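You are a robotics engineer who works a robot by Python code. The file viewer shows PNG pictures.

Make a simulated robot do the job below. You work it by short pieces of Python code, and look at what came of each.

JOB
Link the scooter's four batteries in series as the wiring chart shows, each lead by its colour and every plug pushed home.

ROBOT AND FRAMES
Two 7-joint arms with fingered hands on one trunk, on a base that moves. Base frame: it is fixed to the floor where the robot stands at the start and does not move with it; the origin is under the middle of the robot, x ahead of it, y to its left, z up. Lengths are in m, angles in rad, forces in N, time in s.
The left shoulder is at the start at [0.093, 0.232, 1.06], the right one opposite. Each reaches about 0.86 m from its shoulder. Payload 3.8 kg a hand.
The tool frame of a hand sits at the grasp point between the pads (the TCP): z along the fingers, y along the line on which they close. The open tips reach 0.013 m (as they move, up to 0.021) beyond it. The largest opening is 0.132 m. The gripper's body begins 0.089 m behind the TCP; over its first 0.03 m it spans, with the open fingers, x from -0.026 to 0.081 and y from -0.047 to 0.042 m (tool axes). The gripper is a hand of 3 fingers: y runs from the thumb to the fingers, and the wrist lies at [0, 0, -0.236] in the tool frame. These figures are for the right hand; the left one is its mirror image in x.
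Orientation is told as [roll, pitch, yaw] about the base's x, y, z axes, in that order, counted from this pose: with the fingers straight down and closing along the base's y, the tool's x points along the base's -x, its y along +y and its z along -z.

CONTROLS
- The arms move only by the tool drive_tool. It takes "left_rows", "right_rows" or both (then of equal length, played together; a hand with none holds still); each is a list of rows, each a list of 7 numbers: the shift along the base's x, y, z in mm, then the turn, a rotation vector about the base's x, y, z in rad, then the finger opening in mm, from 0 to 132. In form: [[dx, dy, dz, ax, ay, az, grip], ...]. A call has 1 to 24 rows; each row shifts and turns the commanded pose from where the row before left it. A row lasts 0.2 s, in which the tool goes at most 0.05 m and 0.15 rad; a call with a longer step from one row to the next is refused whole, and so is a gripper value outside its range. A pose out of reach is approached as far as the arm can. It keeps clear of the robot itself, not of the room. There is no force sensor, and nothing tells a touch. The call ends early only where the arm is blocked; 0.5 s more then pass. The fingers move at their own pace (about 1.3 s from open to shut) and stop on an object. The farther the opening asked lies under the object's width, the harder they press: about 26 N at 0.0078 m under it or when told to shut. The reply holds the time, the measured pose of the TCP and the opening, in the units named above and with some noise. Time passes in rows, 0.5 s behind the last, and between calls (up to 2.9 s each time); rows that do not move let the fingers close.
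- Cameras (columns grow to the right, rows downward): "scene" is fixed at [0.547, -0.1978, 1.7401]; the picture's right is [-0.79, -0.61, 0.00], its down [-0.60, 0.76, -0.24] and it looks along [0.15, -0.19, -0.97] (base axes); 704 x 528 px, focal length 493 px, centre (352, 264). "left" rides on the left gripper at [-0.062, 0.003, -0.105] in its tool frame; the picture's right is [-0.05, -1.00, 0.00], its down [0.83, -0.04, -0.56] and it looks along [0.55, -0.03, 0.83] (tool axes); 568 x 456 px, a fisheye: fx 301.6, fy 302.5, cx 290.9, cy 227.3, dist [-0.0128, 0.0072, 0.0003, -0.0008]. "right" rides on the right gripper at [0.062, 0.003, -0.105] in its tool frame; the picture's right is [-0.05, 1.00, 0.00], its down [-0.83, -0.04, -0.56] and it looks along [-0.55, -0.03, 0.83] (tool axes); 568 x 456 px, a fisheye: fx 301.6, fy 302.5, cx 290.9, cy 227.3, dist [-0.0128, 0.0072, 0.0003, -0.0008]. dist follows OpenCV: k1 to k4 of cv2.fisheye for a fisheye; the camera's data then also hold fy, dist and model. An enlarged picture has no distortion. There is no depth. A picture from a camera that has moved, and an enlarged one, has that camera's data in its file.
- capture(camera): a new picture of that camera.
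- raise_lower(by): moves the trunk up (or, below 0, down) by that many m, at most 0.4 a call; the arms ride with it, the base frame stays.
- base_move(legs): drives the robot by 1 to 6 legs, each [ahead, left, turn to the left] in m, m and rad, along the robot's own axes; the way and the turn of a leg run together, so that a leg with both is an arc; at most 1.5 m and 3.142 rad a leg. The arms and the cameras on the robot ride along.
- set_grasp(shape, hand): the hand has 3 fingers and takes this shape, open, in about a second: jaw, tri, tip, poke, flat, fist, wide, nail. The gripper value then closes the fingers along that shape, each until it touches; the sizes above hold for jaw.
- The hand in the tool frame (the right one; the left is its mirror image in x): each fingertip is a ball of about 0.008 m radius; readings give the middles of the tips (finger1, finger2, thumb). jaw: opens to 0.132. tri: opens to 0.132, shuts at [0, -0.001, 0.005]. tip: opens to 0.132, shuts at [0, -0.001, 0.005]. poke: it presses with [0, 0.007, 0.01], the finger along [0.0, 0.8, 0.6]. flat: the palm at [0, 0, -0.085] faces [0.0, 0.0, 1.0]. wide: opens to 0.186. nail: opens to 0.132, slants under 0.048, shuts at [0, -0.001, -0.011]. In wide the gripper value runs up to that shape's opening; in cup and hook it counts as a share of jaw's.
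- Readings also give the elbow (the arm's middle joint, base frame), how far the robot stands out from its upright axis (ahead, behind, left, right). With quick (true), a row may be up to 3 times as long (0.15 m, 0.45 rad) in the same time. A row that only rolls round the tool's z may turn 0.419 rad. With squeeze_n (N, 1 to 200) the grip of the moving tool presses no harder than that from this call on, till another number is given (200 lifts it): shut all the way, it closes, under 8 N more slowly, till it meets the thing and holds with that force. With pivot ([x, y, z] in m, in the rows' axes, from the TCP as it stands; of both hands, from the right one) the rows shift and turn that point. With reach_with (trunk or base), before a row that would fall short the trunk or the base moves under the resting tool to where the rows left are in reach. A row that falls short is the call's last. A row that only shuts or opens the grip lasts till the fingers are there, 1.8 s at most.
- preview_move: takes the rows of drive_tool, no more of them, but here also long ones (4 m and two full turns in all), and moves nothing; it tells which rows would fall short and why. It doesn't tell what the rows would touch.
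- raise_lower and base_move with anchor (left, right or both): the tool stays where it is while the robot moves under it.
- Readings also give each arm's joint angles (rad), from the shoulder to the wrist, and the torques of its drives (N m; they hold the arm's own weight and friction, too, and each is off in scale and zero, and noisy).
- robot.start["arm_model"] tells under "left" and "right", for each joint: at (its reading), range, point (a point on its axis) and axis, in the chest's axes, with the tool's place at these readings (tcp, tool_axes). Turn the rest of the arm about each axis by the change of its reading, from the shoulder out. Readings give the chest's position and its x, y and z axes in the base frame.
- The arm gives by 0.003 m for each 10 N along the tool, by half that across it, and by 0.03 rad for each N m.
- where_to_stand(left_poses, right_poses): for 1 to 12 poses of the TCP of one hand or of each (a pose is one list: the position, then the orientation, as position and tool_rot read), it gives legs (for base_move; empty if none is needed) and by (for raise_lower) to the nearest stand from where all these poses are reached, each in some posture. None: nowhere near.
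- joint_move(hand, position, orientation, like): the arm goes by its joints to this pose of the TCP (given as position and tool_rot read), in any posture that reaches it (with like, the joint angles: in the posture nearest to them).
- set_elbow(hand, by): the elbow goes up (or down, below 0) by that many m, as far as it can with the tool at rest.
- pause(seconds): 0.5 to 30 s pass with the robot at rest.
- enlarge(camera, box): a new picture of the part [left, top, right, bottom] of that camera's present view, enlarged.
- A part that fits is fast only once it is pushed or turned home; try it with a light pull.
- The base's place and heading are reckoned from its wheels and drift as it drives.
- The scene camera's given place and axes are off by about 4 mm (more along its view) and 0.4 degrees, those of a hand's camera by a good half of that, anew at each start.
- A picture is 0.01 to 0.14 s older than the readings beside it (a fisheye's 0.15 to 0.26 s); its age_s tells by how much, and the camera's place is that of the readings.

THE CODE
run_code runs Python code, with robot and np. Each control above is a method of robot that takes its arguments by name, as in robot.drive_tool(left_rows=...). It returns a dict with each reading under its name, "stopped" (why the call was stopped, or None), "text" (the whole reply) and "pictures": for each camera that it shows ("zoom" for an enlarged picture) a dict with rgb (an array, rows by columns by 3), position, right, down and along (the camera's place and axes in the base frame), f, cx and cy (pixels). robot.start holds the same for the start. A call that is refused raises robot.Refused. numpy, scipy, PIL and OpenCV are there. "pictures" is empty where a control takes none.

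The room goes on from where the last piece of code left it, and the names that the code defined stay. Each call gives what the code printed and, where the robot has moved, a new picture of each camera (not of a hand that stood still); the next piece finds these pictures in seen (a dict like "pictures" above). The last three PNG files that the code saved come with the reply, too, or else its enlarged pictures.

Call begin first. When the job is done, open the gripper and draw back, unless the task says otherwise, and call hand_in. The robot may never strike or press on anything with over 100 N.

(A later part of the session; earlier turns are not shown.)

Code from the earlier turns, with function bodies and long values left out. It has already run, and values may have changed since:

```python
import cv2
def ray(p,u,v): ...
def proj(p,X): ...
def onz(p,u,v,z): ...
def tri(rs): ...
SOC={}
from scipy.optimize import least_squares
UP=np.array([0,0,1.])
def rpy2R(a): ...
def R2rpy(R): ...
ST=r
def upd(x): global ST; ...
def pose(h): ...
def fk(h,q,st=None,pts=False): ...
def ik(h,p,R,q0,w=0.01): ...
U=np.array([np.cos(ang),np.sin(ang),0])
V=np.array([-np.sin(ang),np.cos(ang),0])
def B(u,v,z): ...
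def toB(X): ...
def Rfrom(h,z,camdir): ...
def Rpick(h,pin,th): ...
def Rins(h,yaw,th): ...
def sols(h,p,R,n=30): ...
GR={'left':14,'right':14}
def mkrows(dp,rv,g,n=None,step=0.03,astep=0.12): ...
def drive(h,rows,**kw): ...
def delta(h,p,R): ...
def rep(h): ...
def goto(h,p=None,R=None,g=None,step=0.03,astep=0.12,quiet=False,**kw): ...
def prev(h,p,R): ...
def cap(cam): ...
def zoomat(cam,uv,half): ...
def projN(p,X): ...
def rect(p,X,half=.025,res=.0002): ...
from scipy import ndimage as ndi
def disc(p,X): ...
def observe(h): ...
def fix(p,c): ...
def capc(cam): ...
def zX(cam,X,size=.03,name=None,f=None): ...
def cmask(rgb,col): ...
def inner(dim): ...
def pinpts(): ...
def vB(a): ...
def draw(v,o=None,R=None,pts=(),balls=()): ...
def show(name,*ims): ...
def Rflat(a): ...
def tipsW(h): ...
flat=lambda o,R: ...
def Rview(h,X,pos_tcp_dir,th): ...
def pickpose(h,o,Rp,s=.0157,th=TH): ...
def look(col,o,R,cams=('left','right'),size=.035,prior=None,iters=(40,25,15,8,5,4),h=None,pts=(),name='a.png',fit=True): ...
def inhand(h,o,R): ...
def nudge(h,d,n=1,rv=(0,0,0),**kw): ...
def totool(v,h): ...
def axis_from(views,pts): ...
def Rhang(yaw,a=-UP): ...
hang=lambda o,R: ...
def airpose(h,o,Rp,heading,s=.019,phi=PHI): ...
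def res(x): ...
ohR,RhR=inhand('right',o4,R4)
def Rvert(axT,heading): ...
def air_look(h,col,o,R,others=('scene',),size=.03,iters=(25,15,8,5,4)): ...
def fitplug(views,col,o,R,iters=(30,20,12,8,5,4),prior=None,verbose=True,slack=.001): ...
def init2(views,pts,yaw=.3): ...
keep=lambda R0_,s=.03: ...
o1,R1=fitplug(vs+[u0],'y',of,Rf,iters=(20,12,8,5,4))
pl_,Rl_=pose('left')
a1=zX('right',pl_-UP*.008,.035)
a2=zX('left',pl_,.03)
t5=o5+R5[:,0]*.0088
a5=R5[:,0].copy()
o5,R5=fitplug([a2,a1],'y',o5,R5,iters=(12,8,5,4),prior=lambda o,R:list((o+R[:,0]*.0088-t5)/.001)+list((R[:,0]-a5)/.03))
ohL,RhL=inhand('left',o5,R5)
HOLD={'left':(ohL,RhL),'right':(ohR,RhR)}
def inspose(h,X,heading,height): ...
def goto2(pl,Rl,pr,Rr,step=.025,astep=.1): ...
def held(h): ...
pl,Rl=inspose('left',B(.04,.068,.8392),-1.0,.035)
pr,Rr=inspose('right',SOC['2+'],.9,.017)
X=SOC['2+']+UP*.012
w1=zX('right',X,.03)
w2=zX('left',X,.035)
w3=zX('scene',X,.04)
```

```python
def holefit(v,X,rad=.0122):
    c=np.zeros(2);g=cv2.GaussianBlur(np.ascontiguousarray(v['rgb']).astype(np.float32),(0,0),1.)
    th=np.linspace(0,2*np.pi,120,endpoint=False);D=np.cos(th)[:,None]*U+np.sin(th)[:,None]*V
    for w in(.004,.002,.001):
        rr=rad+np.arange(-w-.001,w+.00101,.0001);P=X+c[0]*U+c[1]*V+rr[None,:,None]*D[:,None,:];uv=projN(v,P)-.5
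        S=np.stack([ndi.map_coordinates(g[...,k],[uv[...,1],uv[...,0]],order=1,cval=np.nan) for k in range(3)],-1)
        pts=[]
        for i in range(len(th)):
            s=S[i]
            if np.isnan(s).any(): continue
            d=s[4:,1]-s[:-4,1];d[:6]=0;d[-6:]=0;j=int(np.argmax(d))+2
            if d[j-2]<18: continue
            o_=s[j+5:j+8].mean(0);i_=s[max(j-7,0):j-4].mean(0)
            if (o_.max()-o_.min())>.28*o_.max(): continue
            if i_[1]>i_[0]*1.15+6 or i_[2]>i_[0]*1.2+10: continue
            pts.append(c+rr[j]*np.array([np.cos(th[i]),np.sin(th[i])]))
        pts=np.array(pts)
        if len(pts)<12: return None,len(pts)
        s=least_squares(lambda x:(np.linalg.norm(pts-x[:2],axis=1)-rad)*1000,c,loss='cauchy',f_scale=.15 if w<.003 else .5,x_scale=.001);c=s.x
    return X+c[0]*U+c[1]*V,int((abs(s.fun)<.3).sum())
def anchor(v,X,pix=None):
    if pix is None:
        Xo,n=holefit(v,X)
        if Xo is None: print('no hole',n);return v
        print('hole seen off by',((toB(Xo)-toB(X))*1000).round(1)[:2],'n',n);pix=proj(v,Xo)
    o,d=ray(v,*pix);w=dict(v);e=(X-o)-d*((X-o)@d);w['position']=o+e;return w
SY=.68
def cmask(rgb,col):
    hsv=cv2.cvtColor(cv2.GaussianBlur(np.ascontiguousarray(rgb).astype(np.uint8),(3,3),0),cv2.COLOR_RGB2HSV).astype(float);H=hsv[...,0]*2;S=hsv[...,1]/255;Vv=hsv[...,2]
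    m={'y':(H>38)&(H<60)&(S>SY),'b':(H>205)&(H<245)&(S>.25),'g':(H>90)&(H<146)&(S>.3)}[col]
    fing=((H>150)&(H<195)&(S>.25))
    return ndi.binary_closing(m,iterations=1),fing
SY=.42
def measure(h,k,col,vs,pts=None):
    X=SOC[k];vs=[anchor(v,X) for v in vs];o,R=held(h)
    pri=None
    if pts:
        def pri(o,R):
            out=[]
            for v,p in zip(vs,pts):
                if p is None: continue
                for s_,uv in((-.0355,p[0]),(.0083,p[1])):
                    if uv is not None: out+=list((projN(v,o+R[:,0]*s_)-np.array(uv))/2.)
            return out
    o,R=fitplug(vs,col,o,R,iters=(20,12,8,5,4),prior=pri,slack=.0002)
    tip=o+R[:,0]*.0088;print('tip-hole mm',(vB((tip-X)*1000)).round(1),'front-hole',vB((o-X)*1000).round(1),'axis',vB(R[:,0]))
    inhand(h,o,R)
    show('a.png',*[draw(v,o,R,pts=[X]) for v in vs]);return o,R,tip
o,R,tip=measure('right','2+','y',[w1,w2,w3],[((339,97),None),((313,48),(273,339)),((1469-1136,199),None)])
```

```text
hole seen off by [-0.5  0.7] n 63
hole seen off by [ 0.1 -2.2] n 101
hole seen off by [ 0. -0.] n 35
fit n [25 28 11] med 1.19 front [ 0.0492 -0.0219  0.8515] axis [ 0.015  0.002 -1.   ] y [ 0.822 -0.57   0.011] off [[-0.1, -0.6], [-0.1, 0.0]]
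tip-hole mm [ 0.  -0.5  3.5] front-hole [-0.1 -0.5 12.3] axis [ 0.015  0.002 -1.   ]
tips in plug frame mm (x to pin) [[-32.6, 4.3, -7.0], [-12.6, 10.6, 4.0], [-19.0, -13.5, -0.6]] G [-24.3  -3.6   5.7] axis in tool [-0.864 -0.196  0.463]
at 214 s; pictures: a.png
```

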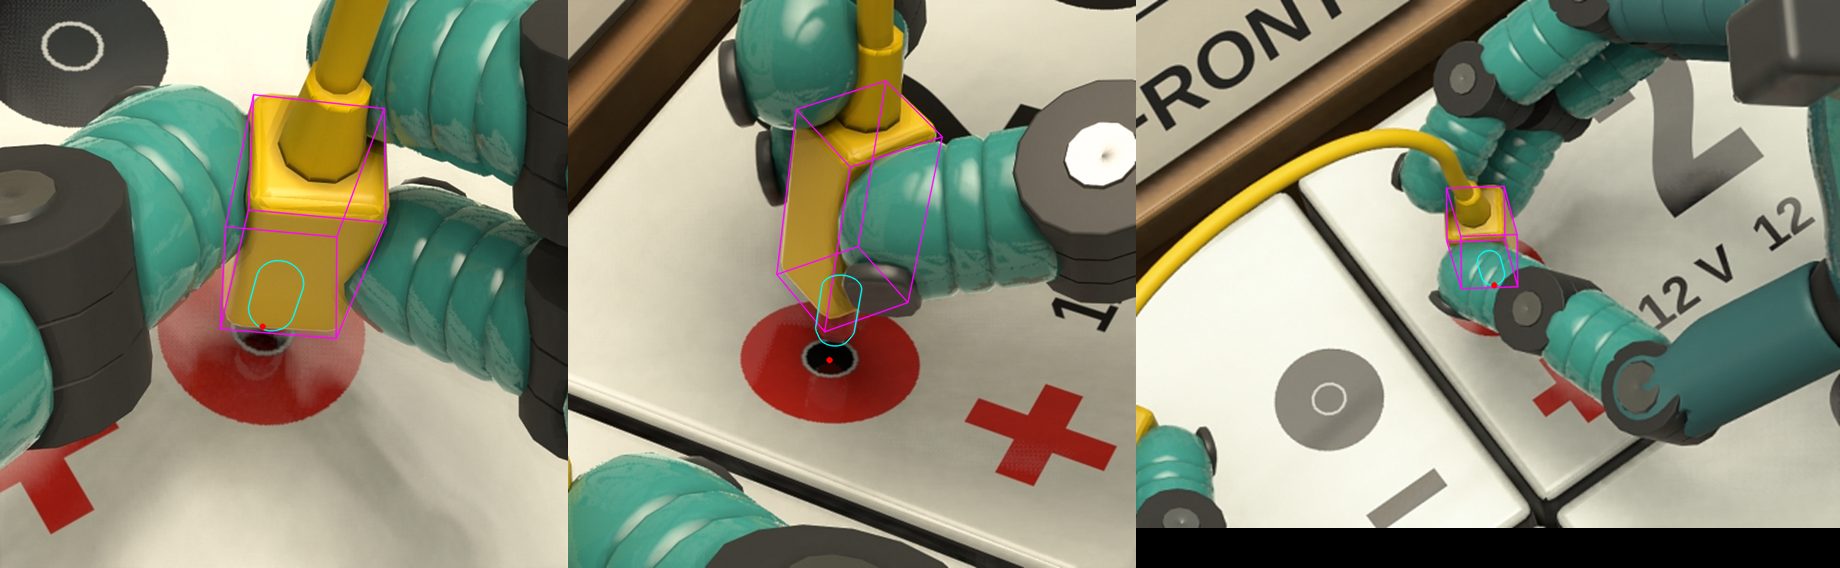

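```python
def sethold(h,o,R):
    p,Rh=pose(h);HOLD[h]=(Rh.T@(o-p),Rh.T@R)
sethold('right',o,R)
def settle(t=.5): upd(robot.pause(seconds=t))
def views(h,k,z=.012):
    X=SOC[k]+UP*z;oth='left' if h=='right' else 'right'
    return [zX(h,X,.03),zX(oth,X,.03),zX('scene',X,.04)]
nudge('right',V*.0006)
nudge('right',-UP*.0065,4);settle();rep('right');print(ST['right_joint torques'])
vs=views('right','2+');o,R,tip=measure('right','2+','y',vs)
```

```text
right B [ 0.0446 -0.0223  0.8687] z [ 0.558  0.694 -0.455] open 0.0064 q [ 1.34  0.44 -0.88  0.78  1.82 -0.51  0.46] el [-0.36 -0.31  1.03]
[12.49, 6.34, 2.93, 2.79, 0.11, 0.34, -0.01]
hole seen off by [-0.9  0.3] n 54
hole seen off by [ 0.1 -2. ] n 89
hole seen off by [0. 0.] n 29
fit n [31 30 10] med 0.36 front [ 0.0498 -0.0223  0.8469] axis [ 0.     0.014 -1.   ] y [ 0.825 -0.566 -0.007] off [[0.1, 0.0], [-0.1, 0.0]]
tip-hole mm [ 0.5 -0.8 -1. ] front-hole [ 0.5 -0.9  7.8] axis [ 0.     0.014 -1.   ]
tips in plug frame mm (x to pin) [[-31.7, 3.2, -7.0], [-11.9, 9.8, 4.0], [-17.8, -14.3, -0.6]] G [-23.3  -4.7   5.6] axis in tool [-0.859 -0.216  0.465]
at 216 s; pictures: scene, right, a.png
```

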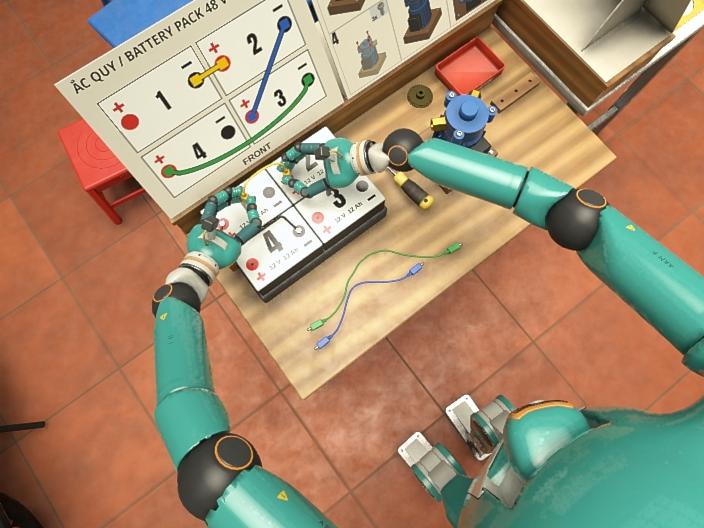

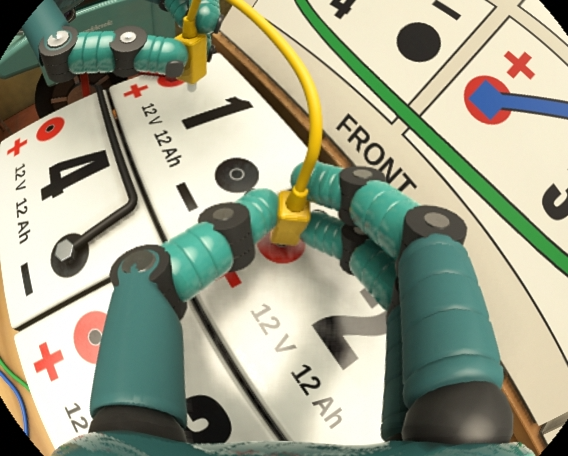

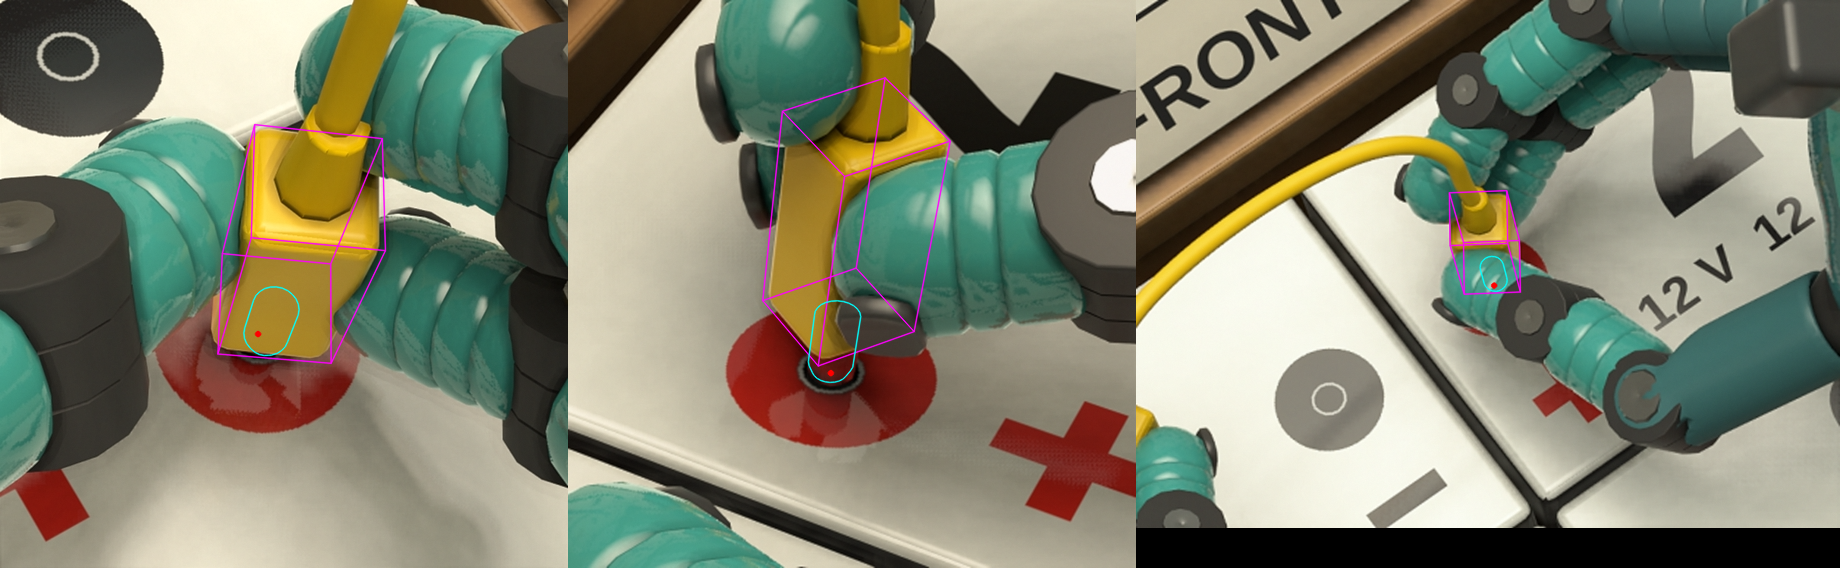

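```python
def jac(h):
    q=np.array(ST[h+'_joint angles']);p0,_=fk(h,q);J=np.zeros((3,7))
    for i in range(7):
        dq=q.copy();dq[i]+=1e-4;J[:,i]=(fk(h,dq)[0]-p0)/1e-4
    return J
def tq(h): return np.array(ST[h+'_joint torques'])
def force(h,t0):
    J=jac(h);w=1/np.array([.8,.8,.5,.4,.08,.08,.08])
    F=np.linalg.lstsq(np.vstack([J.T*w[:,None],np.eye(3)/15]),np.r_[(tq(h)-t0)*w,0,0,0],rcond=None)[0];return vB(F).round(1)
t0=tq('right')
nudge('right',V*.0007-U*.0004)
for i in range(2):
    nudge('right',-UP*.0015);print(toB(pose('right')[0]),tq('right'),force('right',t0),ST['right_opening'])
vs=views('right','2+');o,R,tip=measure('right','2+','y',vs)
```

```text
[ 0.0455 -0.0218  0.8687] [12.73  5.75  2.59  2.45  0.11  0.22  0.01] [ 0.   0.4 -0.7] 0.0064
[ 0.0453 -0.0219  0.8684] [11.45  5.93  2.64  2.55  0.14  0.18 -0.09] [-0.3  0.2 -0.7] 0.0064
hole seen off by [-1.2  0.3] n 54
hole seen off by [ 0.1 -1.9] n 88
hole seen off by [-0.1  0. ] n 27
fit n [31 30 10] med 0.34 front [ 0.05   -0.0223  0.8461] axis [-0.003 -0.006 -1.   ] y [ 0.829 -0.559  0.   ] off [[0.1, 0.0], [-0.1, 0.0]]
tip-hole mm [ 0.6 -0.9 -1.8] front-hole [ 0.7 -0.9  7. ] axis [-0.003 -0.006 -1.   ]
tips in plug frame mm (x to pin) [[-32.3, 3.7, -7.0], [-12.2, 10.1, 3.8], [-18.4, -13.9, -1.0]] G [-23.7  -4.3   5.4] axis in tool [-0.869 -0.21   0.449]
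at 218 s; pictures: scene, a.png
```

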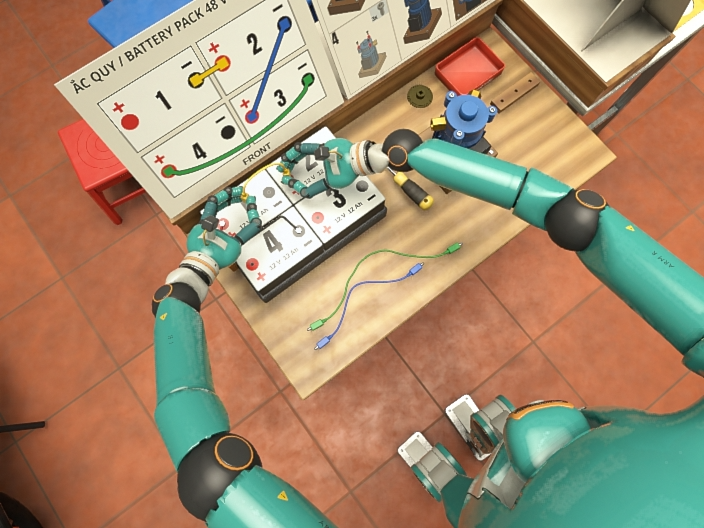

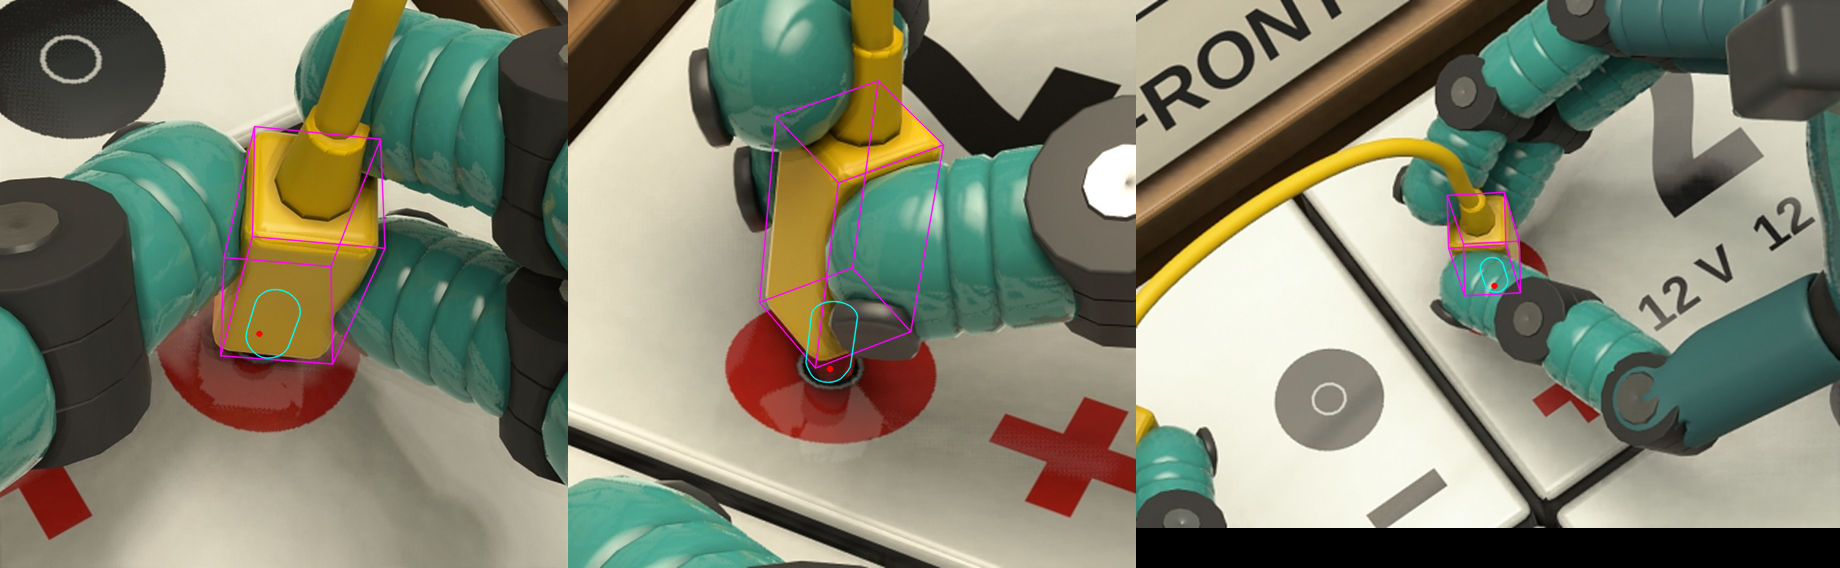

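```python
for i in range(4):
    nudge('right',-UP*.002);p,Rh=pose('right');print(toB(p),vB(Rh@HOLD['right'][1][:,0]),tq('right'),force('right',t0),ST['right_opening'],ST['stopped'])
vs=views('right','2+');o,R,tip=measure('right','2+','y',vs)
```

```text
[ 0.0442 -0.0229  0.8667] [ 0.018 -0.    -1.   ] [10.99  5.03  2.62  1.82 -0.19 -0.06 -0.06] [ 0.6  0.6 -3.4] 0.0065 None
[ 0.0445 -0.0225  0.8667] [ 0.018  0.002 -1.   ] [ 9.82  4.94  1.45  1.18 -0.34 -0.31 -0.07] [ 0.9  0.8 -5.6] 0.0065 None
[ 0.0442 -0.0228  0.8662] [ 0.02   0.002 -1.   ] [ 8.77  4.72  1.11  0.75 -0.51 -0.54 -0.01] [ 0.8  0.7 -7.3] 0.0065 None
[ 0.0446 -0.0228  0.8648] [ 0.021  0.006 -1.   ] [ 8.42  4.13  0.67 -0.03 -0.83 -0.61 -0.05] [  2.8   1.5 -10.2] 0.0067 None
hole seen off by [ 0.7 -0. ] n 51
hole seen off by [-0.1 -0.4] n 79
hole seen off by [-0.   0.1] n 33
fit n [28 38  7] med 0.6 front [ 0.0503 -0.022   0.8437] axis [ 0.031  0.051 -0.998] y [ 0.826 -0.563 -0.003] off [[-0.1, -0.0], [0.0, 0.0]]
tip-hole mm [ 1.2 -0.1 -4.2] front-hole [ 1.  -0.6  4.6] axis [ 0.031  0.051 -0.998]
tips in plug frame mm (x to pin) [[-30.8, 3.4, -7.4], [-11.4, 9.9, 4.5], [-17.4, -14.2, -0.2]] G [-22.9  -4.5   5.5] axis in tool [-0.841 -0.211  0.499]
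at 220 s; pictures: scene, right, a.png
```

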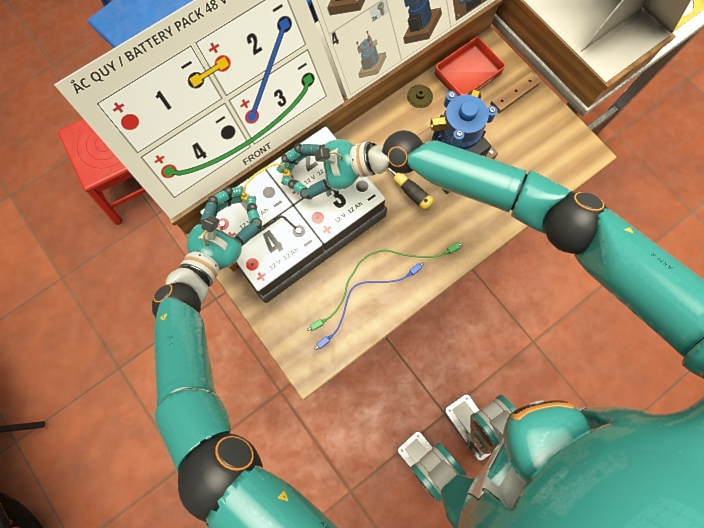

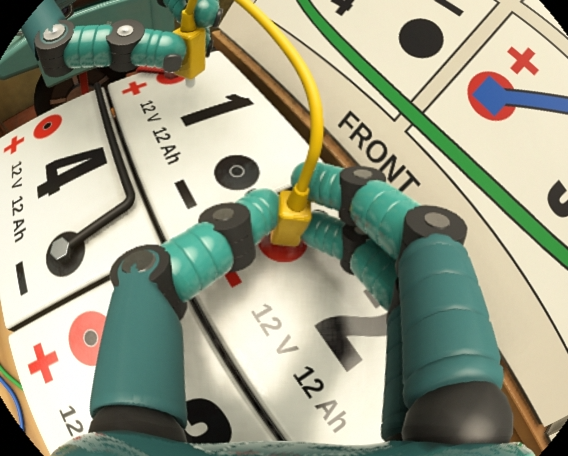

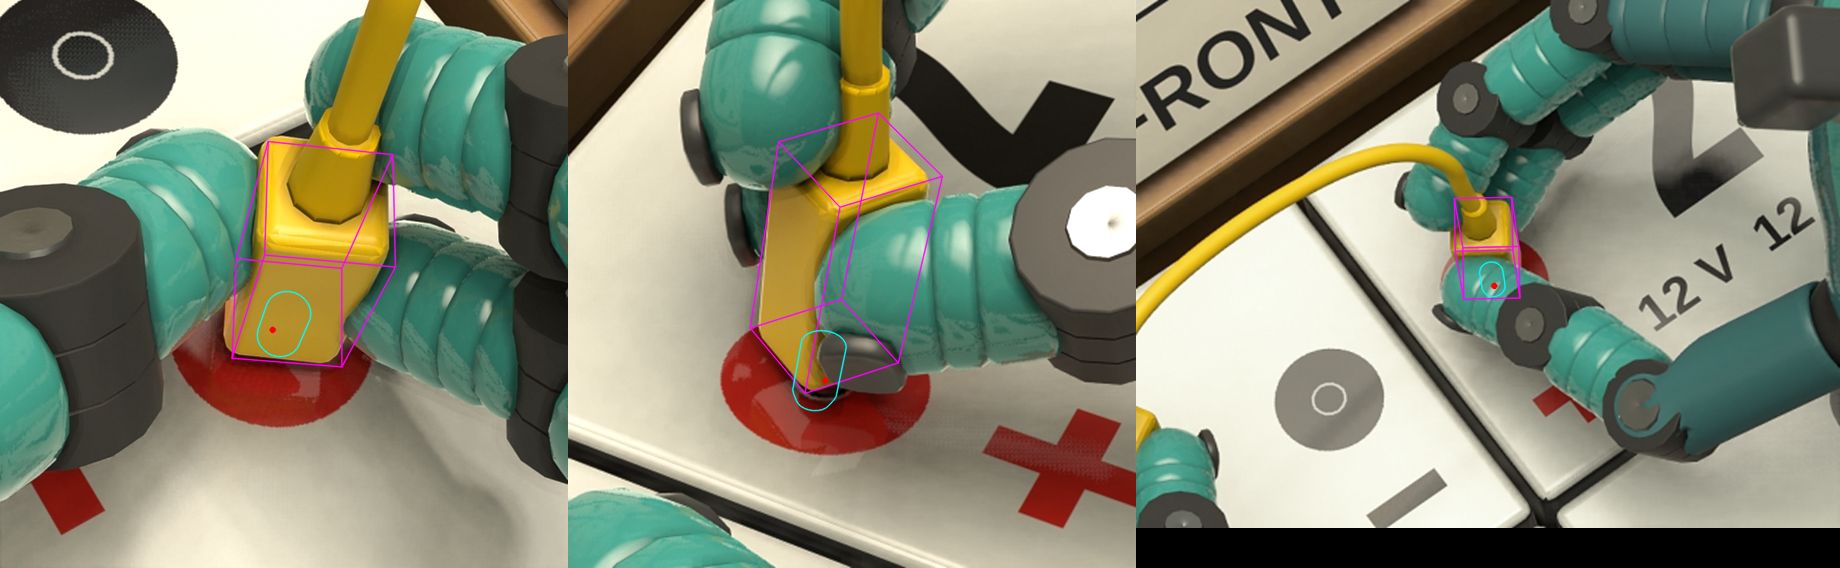

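```python
a=(U*.025+V*.03-UP);a/=np.linalg.norm(a);rv=np.cross(a,-UP)
piv=SOC['2+']-pose('right')[0]
nudge('right',[0,0,0],rv=rv,pivot=list(map(float,piv)),squeeze_n=20)
for i in range(4):
    nudge('right',-UP*.002);p,Rh=pose('right');print(toB(p),vB(Rh@HOLD['right'][1][:,0]),tq('right'),force('right',t0),ST['right_opening'],ST['stopped'])
vs=views('right','2+');o,R,tip=measure('right','2+','y',vs)
```

```text
[ 0.0453 -0.0211  0.8633] [-0.007 -0.025 -1.   ] [ 7.36  3.82  0.29  0.1  -0.73 -0.93 -0.03] [  1.3   1.2 -10.3] 0.0062 None
[ 0.0452 -0.0204  0.8611] [-0.009 -0.024 -1.   ] [ 9.17  5.67  0.61  0.8  -0.83 -0.41  0.18] [ 2.5  0.4 -8.7] 0.0062 None
[ 0.0453 -0.0206  0.8609] [-0.007 -0.025 -1.   ] [ 7.69  4.74  0.35 -0.72 -1.03 -0.52 -0.07] [  3.9   0.8 -11.6] 0.0061 None
[ 0.0455 -0.0205  0.8608] [-0.005 -0.023 -1.   ] [ 7.15  4.41 -0.05 -1.51 -1.34 -0.59 -0.03] [  5.5   1.1 -14.2] 0.0061 None
hole seen off by [-0.6  0.3] n 45
hole seen off by [-0.1 -2.3] n 68
hole seen off by [-0.  0.] n 28
fit n [33 38 10] med 0.98 front [ 0.0498 -0.0217  0.8403] axis [-0.035 -0.013 -0.999] y [ 0.846 -0.533 -0.022] off [[-0.2, -0.1], [-0.2, 0.0]]
tip-hole mm [ 0.2 -0.4 -7.7] front-hole [ 0.5 -0.3  1.1] axis [-0.035 -0.013 -0.999]
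tips in plug frame mm (x to pin) [[-30.5, 3.1, -7.4], [-10.6, 9.5, 3.8], [-17.6, -12.8, -1.1]] G [-21.9  -5.1   4.8] axis in tool [-0.862 -0.226  0.454]
at 222 s; pictures: scene, right, a.png
```

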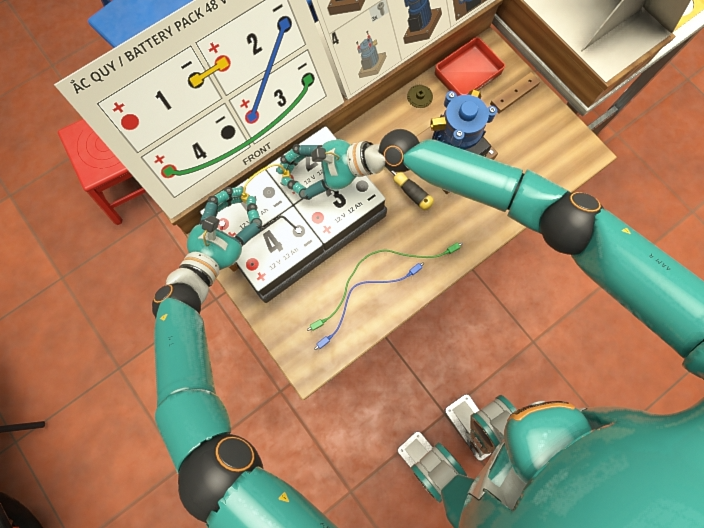

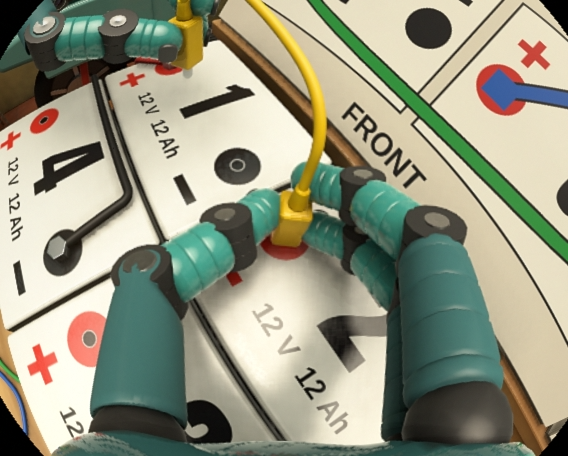

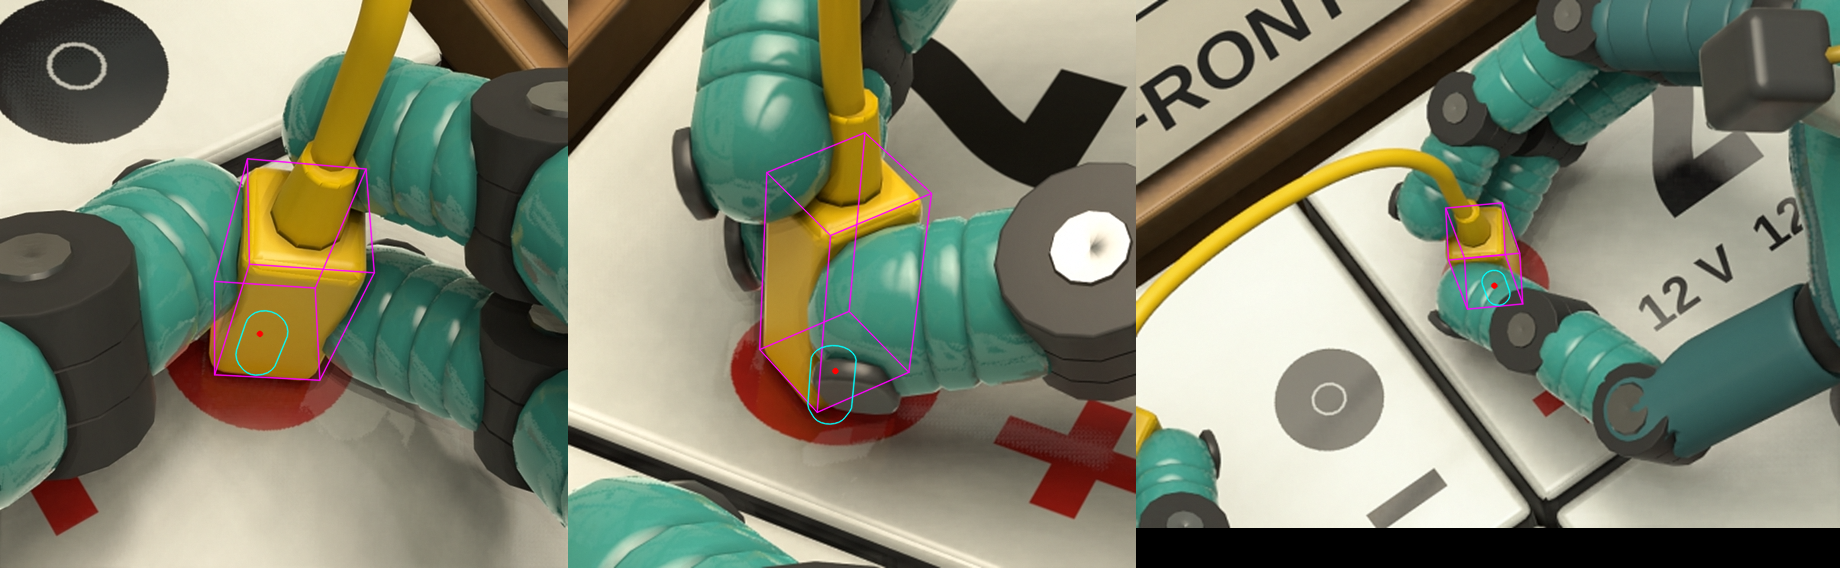

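```python
def stat(h,t0):
    p,Rh=pose(h);print(toB(p),vB(Rh@HOLD[h][1][:,0]),'F',force(h,t0),ST[h+'_opening'],ST['stopped'])
nudge('right',-UP*.004,2);stat('right',t0)
nudge('right',UP*.008,2);stat('right',t0)
nudge('right',UP*.006,2,rv=-rv*.7,pivot=list(map(float,piv)));stat('right',t0)
nudge('right',UP*.002);stat('right',t0)
nudge('right',UP*.002);stat('right',t0)
vs=views('right','2+');o,R,tip=measure('right','2+','y',vs)
```

```text
[ 0.0456 -0.0216  0.8597] [-0.001 -0.021 -1.   ] F [  6.4   2.  -20.6] 0.0062 None
[ 0.0455 -0.0219  0.8602] [-0.01  -0.026 -1.   ] F [ 3.8 -0.  -8.2] 0.0061 None
[ 0.0453 -0.0229  0.8603] [ 0.003 -0.012 -1.   ] F [ 2.  -0.5  0.2] 0.0063 None
[ 0.045  -0.0233  0.8606] [ 0.003 -0.013 -1.   ] F [ 1.1 -1.5  3.8] 0.0061 None
[ 0.0451 -0.0233  0.8608] [-0.001 -0.016 -1.   ] F [ 0.5 -2.8  7.8] 0.0056 None
hole seen off by [-0.1 -0.3] n 44
hole seen off by [-0.1 -1.5] n 72
hole seen off by [-0. -0.] n 38
fit n [29 37 10] med 0.62 front [ 0.0497 -0.0216  0.8397] axis [-0.004  0.069 -0.998] y [ 0.827 -0.56  -0.042] off [[-0.1, -0.1], [-0.1, 0.0]]
tip-hole mm [ 0.3  0.4 -8.2] front-hole [ 0.3 -0.2  0.6] axis [-0.004  0.069 -0.998]
tips in plug frame mm (x to pin) [[-30.6, 2.4, -8.4], [-11.8, 10.8, 4.9], [-16.4, -12.8, 0.9]] G [-22.8  -4.    5.7] axis in tool [-0.82  -0.243  0.519]
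at 225 s; pictures: scene, a.png
```

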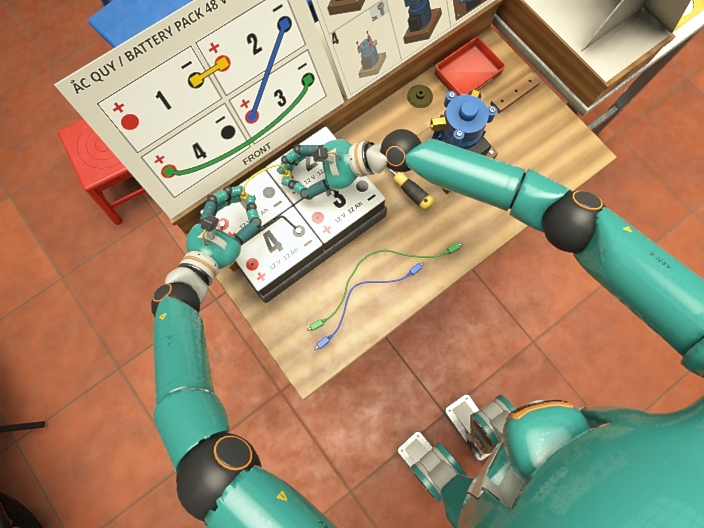

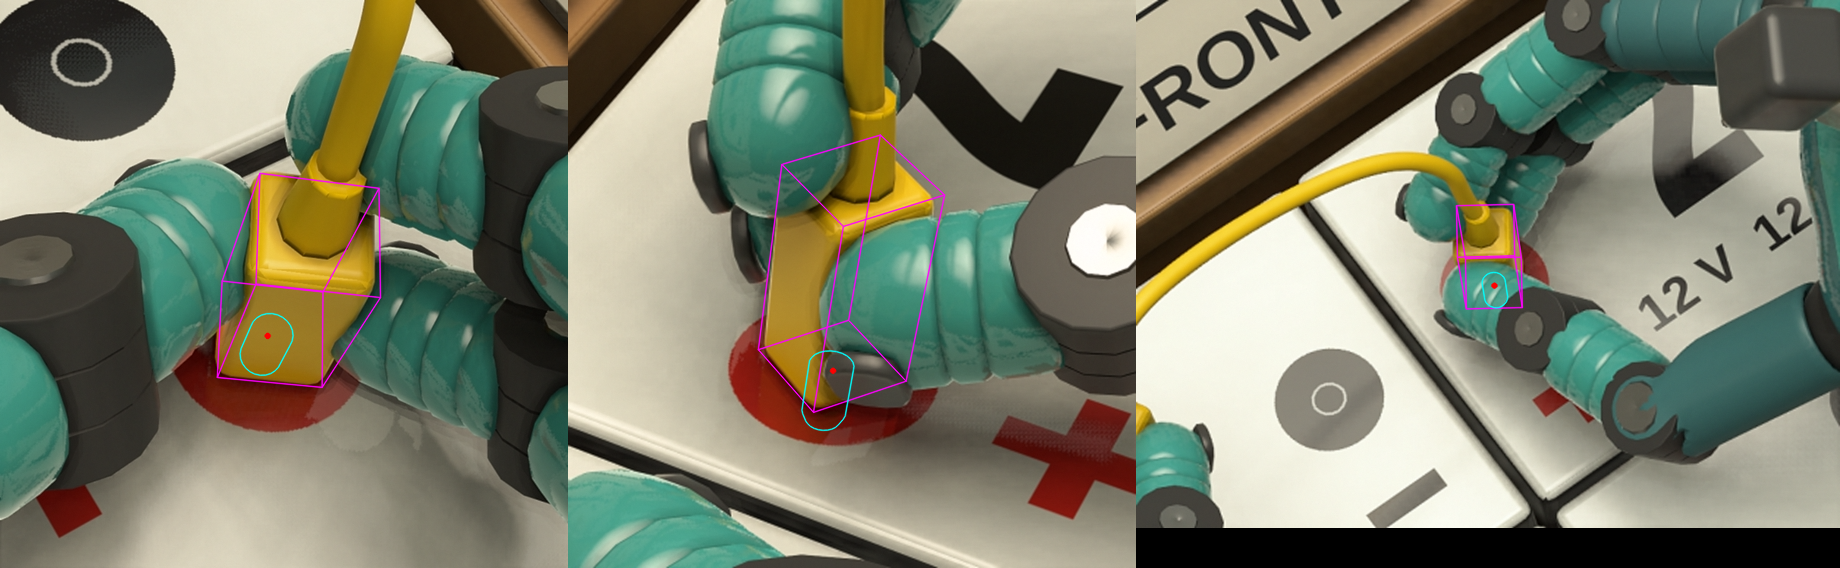

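```python
nudge('right',-UP*.011,3);stat('right',t0)
nudge('right',UP*.0065,2);stat('right',t0)
GR['right']=34
drive('right',[[0,0,0,0,0,0,34]]);rep('right')
p,Rh=pose('right')
nudge('right',-Rh[:,2]*.04,4)
goto('right',B(.0,-.075,.875),Rins('right',.9,.2),g=60,step=.015)
settle()
X=SOC['2+']+UP*.012
vs=[zX('right',X,.03),zX('left',X,.03)]
vs=[anchor(v,SOC['2+']) for v in vs]
o,R=fitplug(vs,'y',SOC['2+'],R,iters=(12,8,5,4),slack=.0002);print(vB((o-SOC['2+'])*1000))
show('a.png',*[v['rgb'] for v in vs])
```

```text
[ 0.0457 -0.0229  0.8599] [ 0.01  -0.008 -1.   ] F [  6.6  -0.3 -11. ] 0.0056 None
[ 0.0456 -0.023   0.8604] [ 0.003 -0.009 -1.   ] F [ 4.  -1.5 -0.3] 0.0056 None
right B [ 0.0479 -0.0224  0.8597] z [ 0.549  0.692 -0.469] open 0.0344 q [ 1.35  0.42 -0.88  0.74  1.84 -0.52  0.43] el [-0.35 -0.3   1.03]
right B [-0.001  -0.0742  0.8757] z [ 0.605  0.772 -0.195] open 0.0594 q [ 1.    0.54 -0.59  1.11  2.01 -0.46  0.31] el [-0.42 -0.37  0.95]
  err mm [ 0.8 -1.  -0.7] rad [-0.001  0.005 -0.006]
hole seen off by [-1.   0.3] n 97
hole seen off by [-0.8 -0.9] n 91
fit n [91 90] med 0.7 front [ 0.0496 -0.0214  0.8403] axis [-0.022  0.037 -0.999] y [ 0.831 -0.556 -0.038] off [[0.0, 0.2]]
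[ 0.27  -0.013  1.153]
at 231 s; pictures: scene, right, a.png
```

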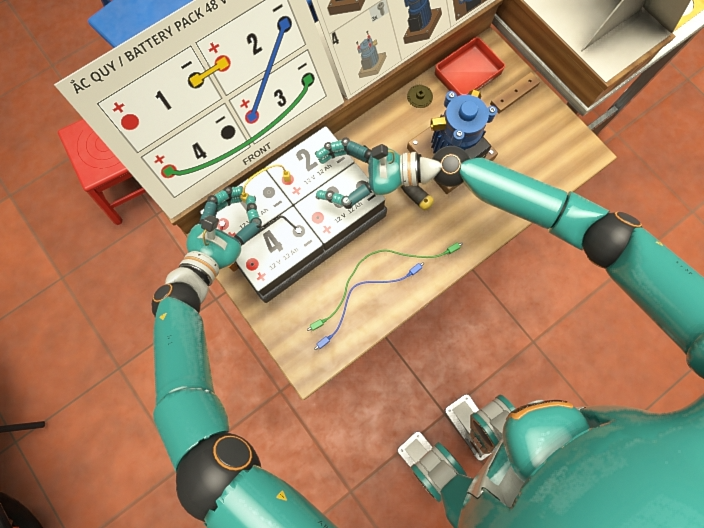

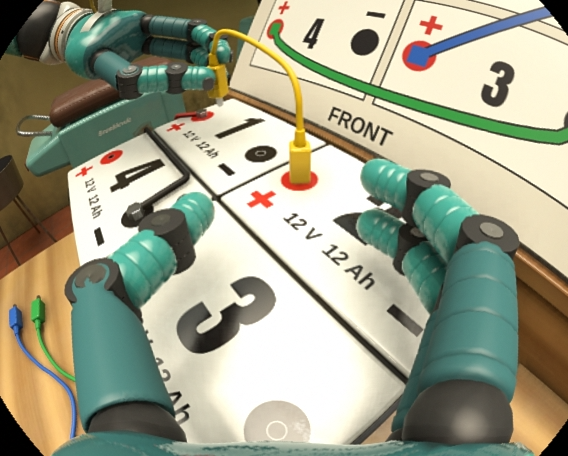

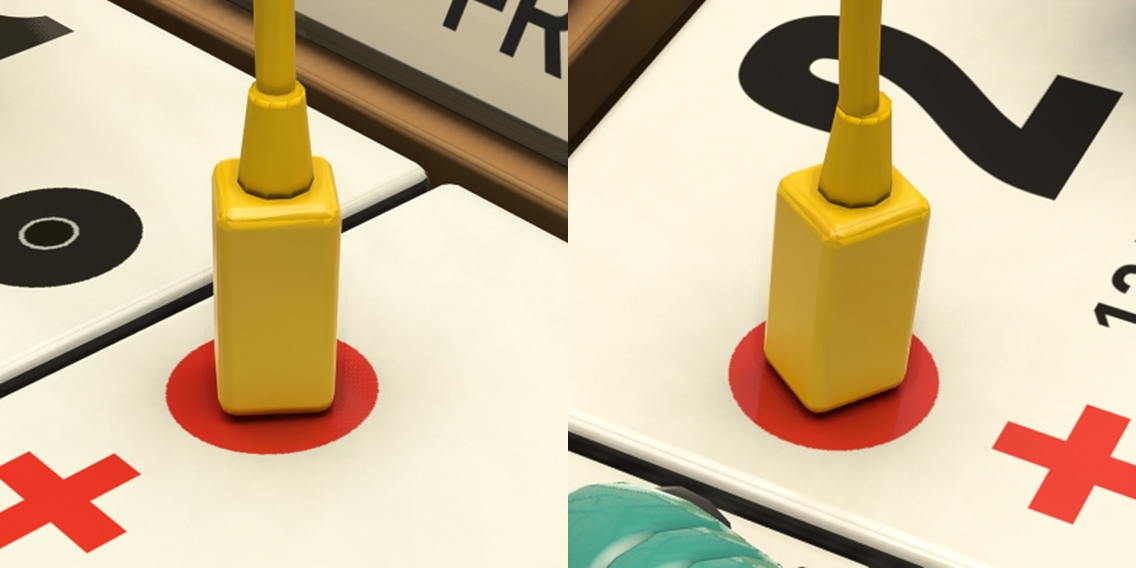

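```python
def approach(h,k,heading,hs=(.03,.015)):
    for hh in hs:
        settle();p,R=inspose(h,SOC[k],heading,hh);goto(h,p,R,step=.012,astep=.06)
    settle()
approach('left','1-',-.9)
vs=views('left','1-');o,R,tip=measure('left','1-','y',vs)
```

```text
left B [0.0455 0.0278 0.8922] z [ 0.579 -0.739 -0.345] open 0.0058 q [ 1.72  0.67 -2.08  0.91  1.03  0.5   2.34] el [-0.33  0.28  1.14]
  err mm [0.8 0.3 0.3] rad [ 0.002 -0.004  0.005]
left B [0.0468 0.0281 0.8771] z [ 0.58  -0.739 -0.343] open 0.0058 q [ 1.69  0.64 -2.08  0.86  1.02  0.53  2.34] el [-0.33  0.28  1.12]
  err mm [-0.5  0.3  0.4] rad [ 0.004 -0.003  0.004]
hole seen off by [-0.6 -1. ] n 96
hole seen off by [-0.7  0.5] n 117
hole seen off by [-0.  -0.1] n 34
fit n [43 59 14] med 0.62 front [0.0509 0.0243 0.8546] axis [-0.028 -0.007 -1.   ] y [ 0.824  0.566 -0.027] off [[0.0, -0.0], [0.0, -0.1]]
tip-hole mm [1.4 0.6 6.6] front-hole [ 1.7  0.7 15.4] axis [-0.028 -0.007 -1.   ]
tips in plug frame mm (x to pin) [[-32.5, 5.9, 3.2], [-10.4, 10.9, -5.0], [-18.9, -14.4, -1.7]] G [-23.2  -2.3  -8.7] axis in tool [ 0.934 -0.131  0.331]
at 235 s; pictures: scene, left, a.png
```

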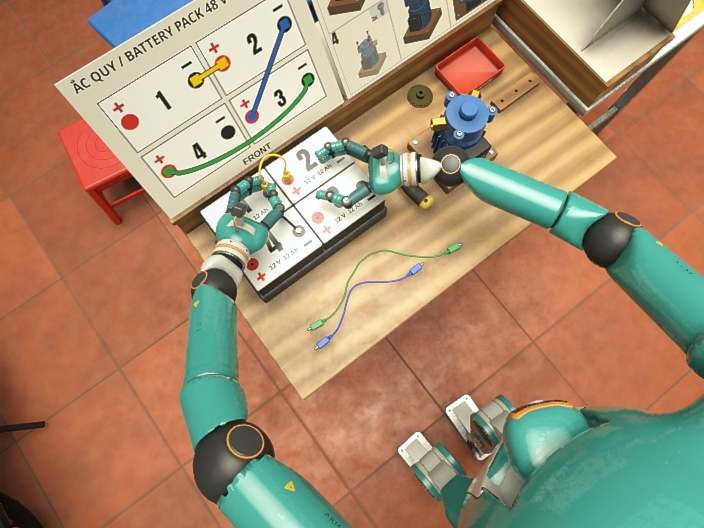

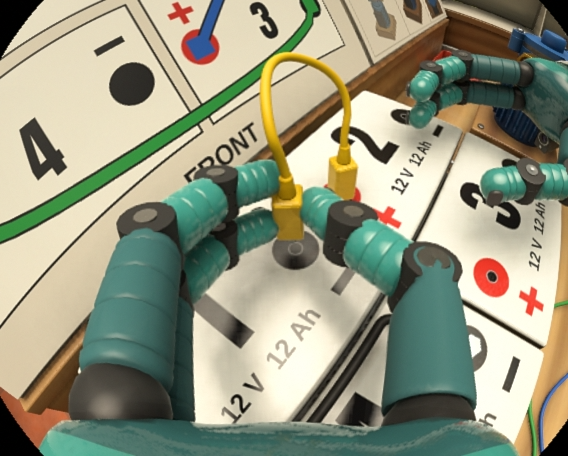

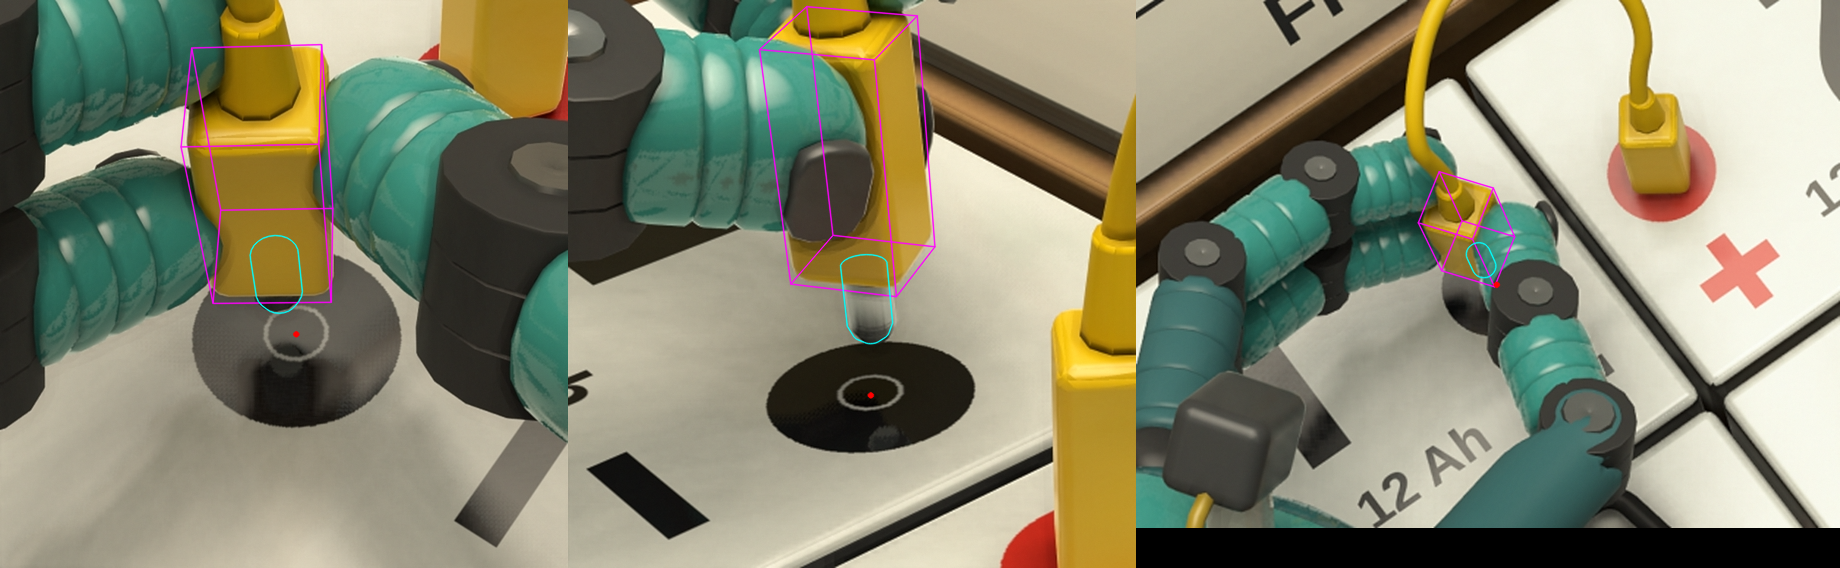

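```python
def correct(h,k,o,R,tip,height,rot=True):
    sethold(h,o,R);rv=np.cross(R[:,0],-UP) if rot else np.zeros(3)
    nudge(h,SOC[k]+UP*height-tip,2,rv=rv,pivot=list(map(float,tip-pose(h)[0])));settle()
correct('left','1-',o,R,tip,.002)
vs=views('left','1-');o,R,tip=measure('left','1-','y',vs);t0=tq('left')
```

```text
hole seen off by [-1.1 -0.7] n 68
hole seen off by [-0.6  0.3] n 111
hole seen off by [ 0.  -0.1] n 33
fit n [42 56 16] med 0.7 front [0.0502 0.0245 0.8505] axis [-0.     0.006 -1.   ] y [0.814 0.58  0.003] off [[0.1, -0.1], [0.0, -0.0]]
tip-hole mm [0.9 1.  2.5] front-hole [ 0.9  0.9 11.3] axis [-0.     0.006 -1.   ]
tips in plug frame mm (x to pin) [[-33.0, 6.2, 2.9], [-10.8, 11.3, -5.2], [-19.4, -14.0, -2.3]] G [-23.7  -1.9  -9.1] axis in tool [ 0.935 -0.129  0.33 ]
at 236 s; pictures: scene, left, a.png
```

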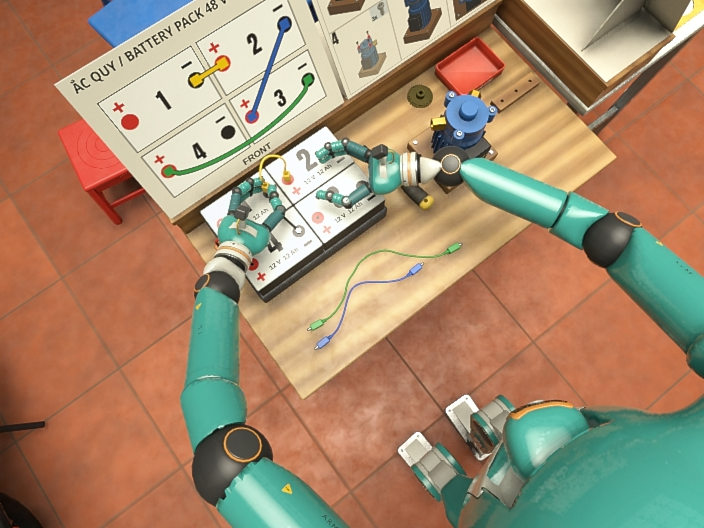

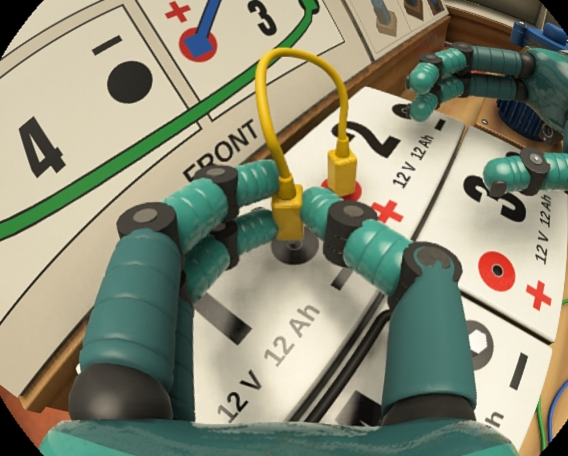

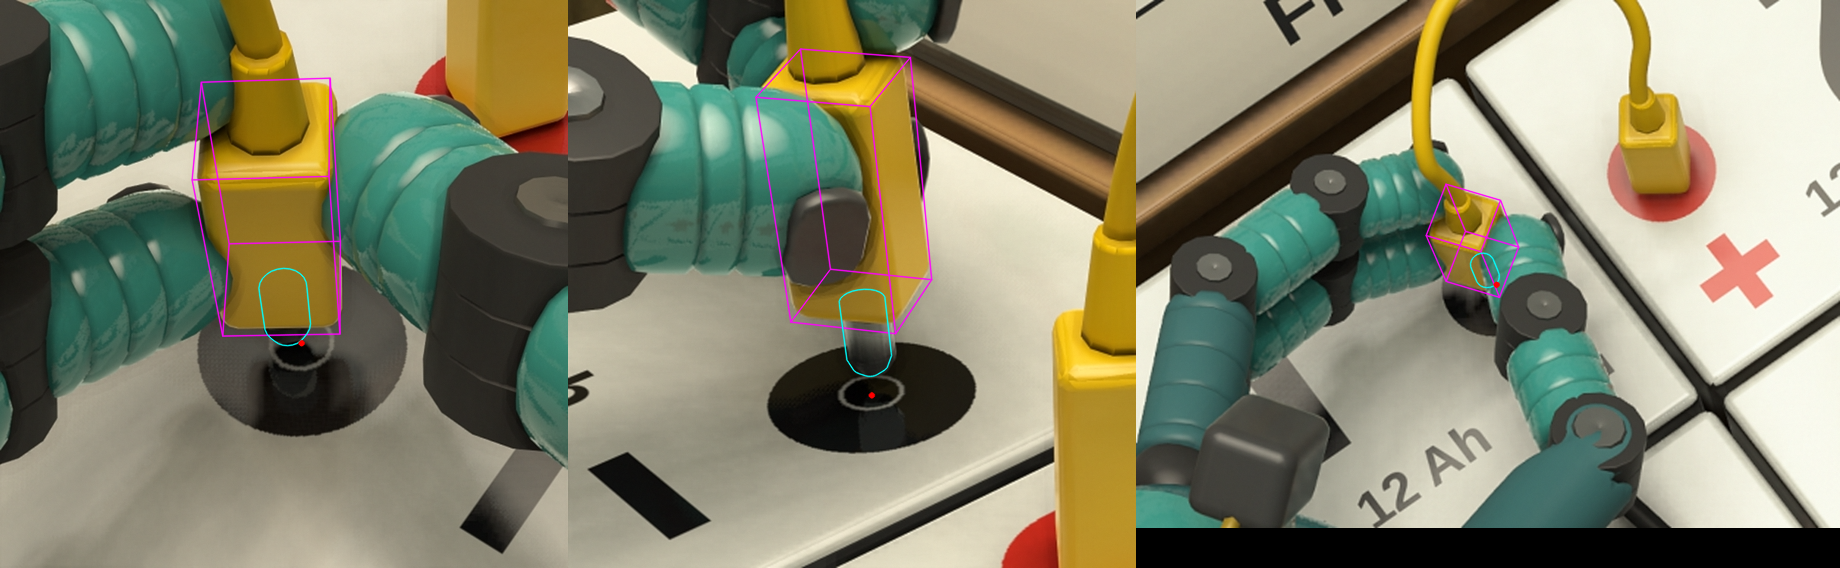

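```python
correct('left','1-',o,R,tip,.0015,rot=False)
t0=tq('left')
nudge('left',-UP*.004,3);stat('left',t0)
vs=views('left','1-');o,R,tip=measure('left','1-','y',vs)
```

```text
[0.043  0.0265 0.8697] [ 0.001  0.003 -1.   ] F [ 0.2 -1.  -2.7] 0.0057 None
hole seen off by [-0.3  0.3] n 65
hole seen off by [-0.8  0.3] n 104
hole seen off by [-0.  -0.1] n 32
fit n [41 51 16] med 0.65 front [0.0487 0.0236 0.8476] axis [ 0.001  0.018 -1.   ] y [0.818 0.574 0.011] off [[0.2, -0.1], [-0.1, 0.1]]
tip-hole mm [-0.6  0.1 -0.3] front-hole [-0.6 -0.   8.5] axis [ 0.001  0.018 -1.   ]
tips in plug frame mm (x to pin) [[-32.4, 5.4, 2.7], [-10.2, 9.4, -5.8], [-18.8, -14.5, -1.5]] G [-23.1  -2.9  -9.1] axis in tool [ 0.94  -0.121  0.319]
at 238 s; pictures: scene, left, a.png
```

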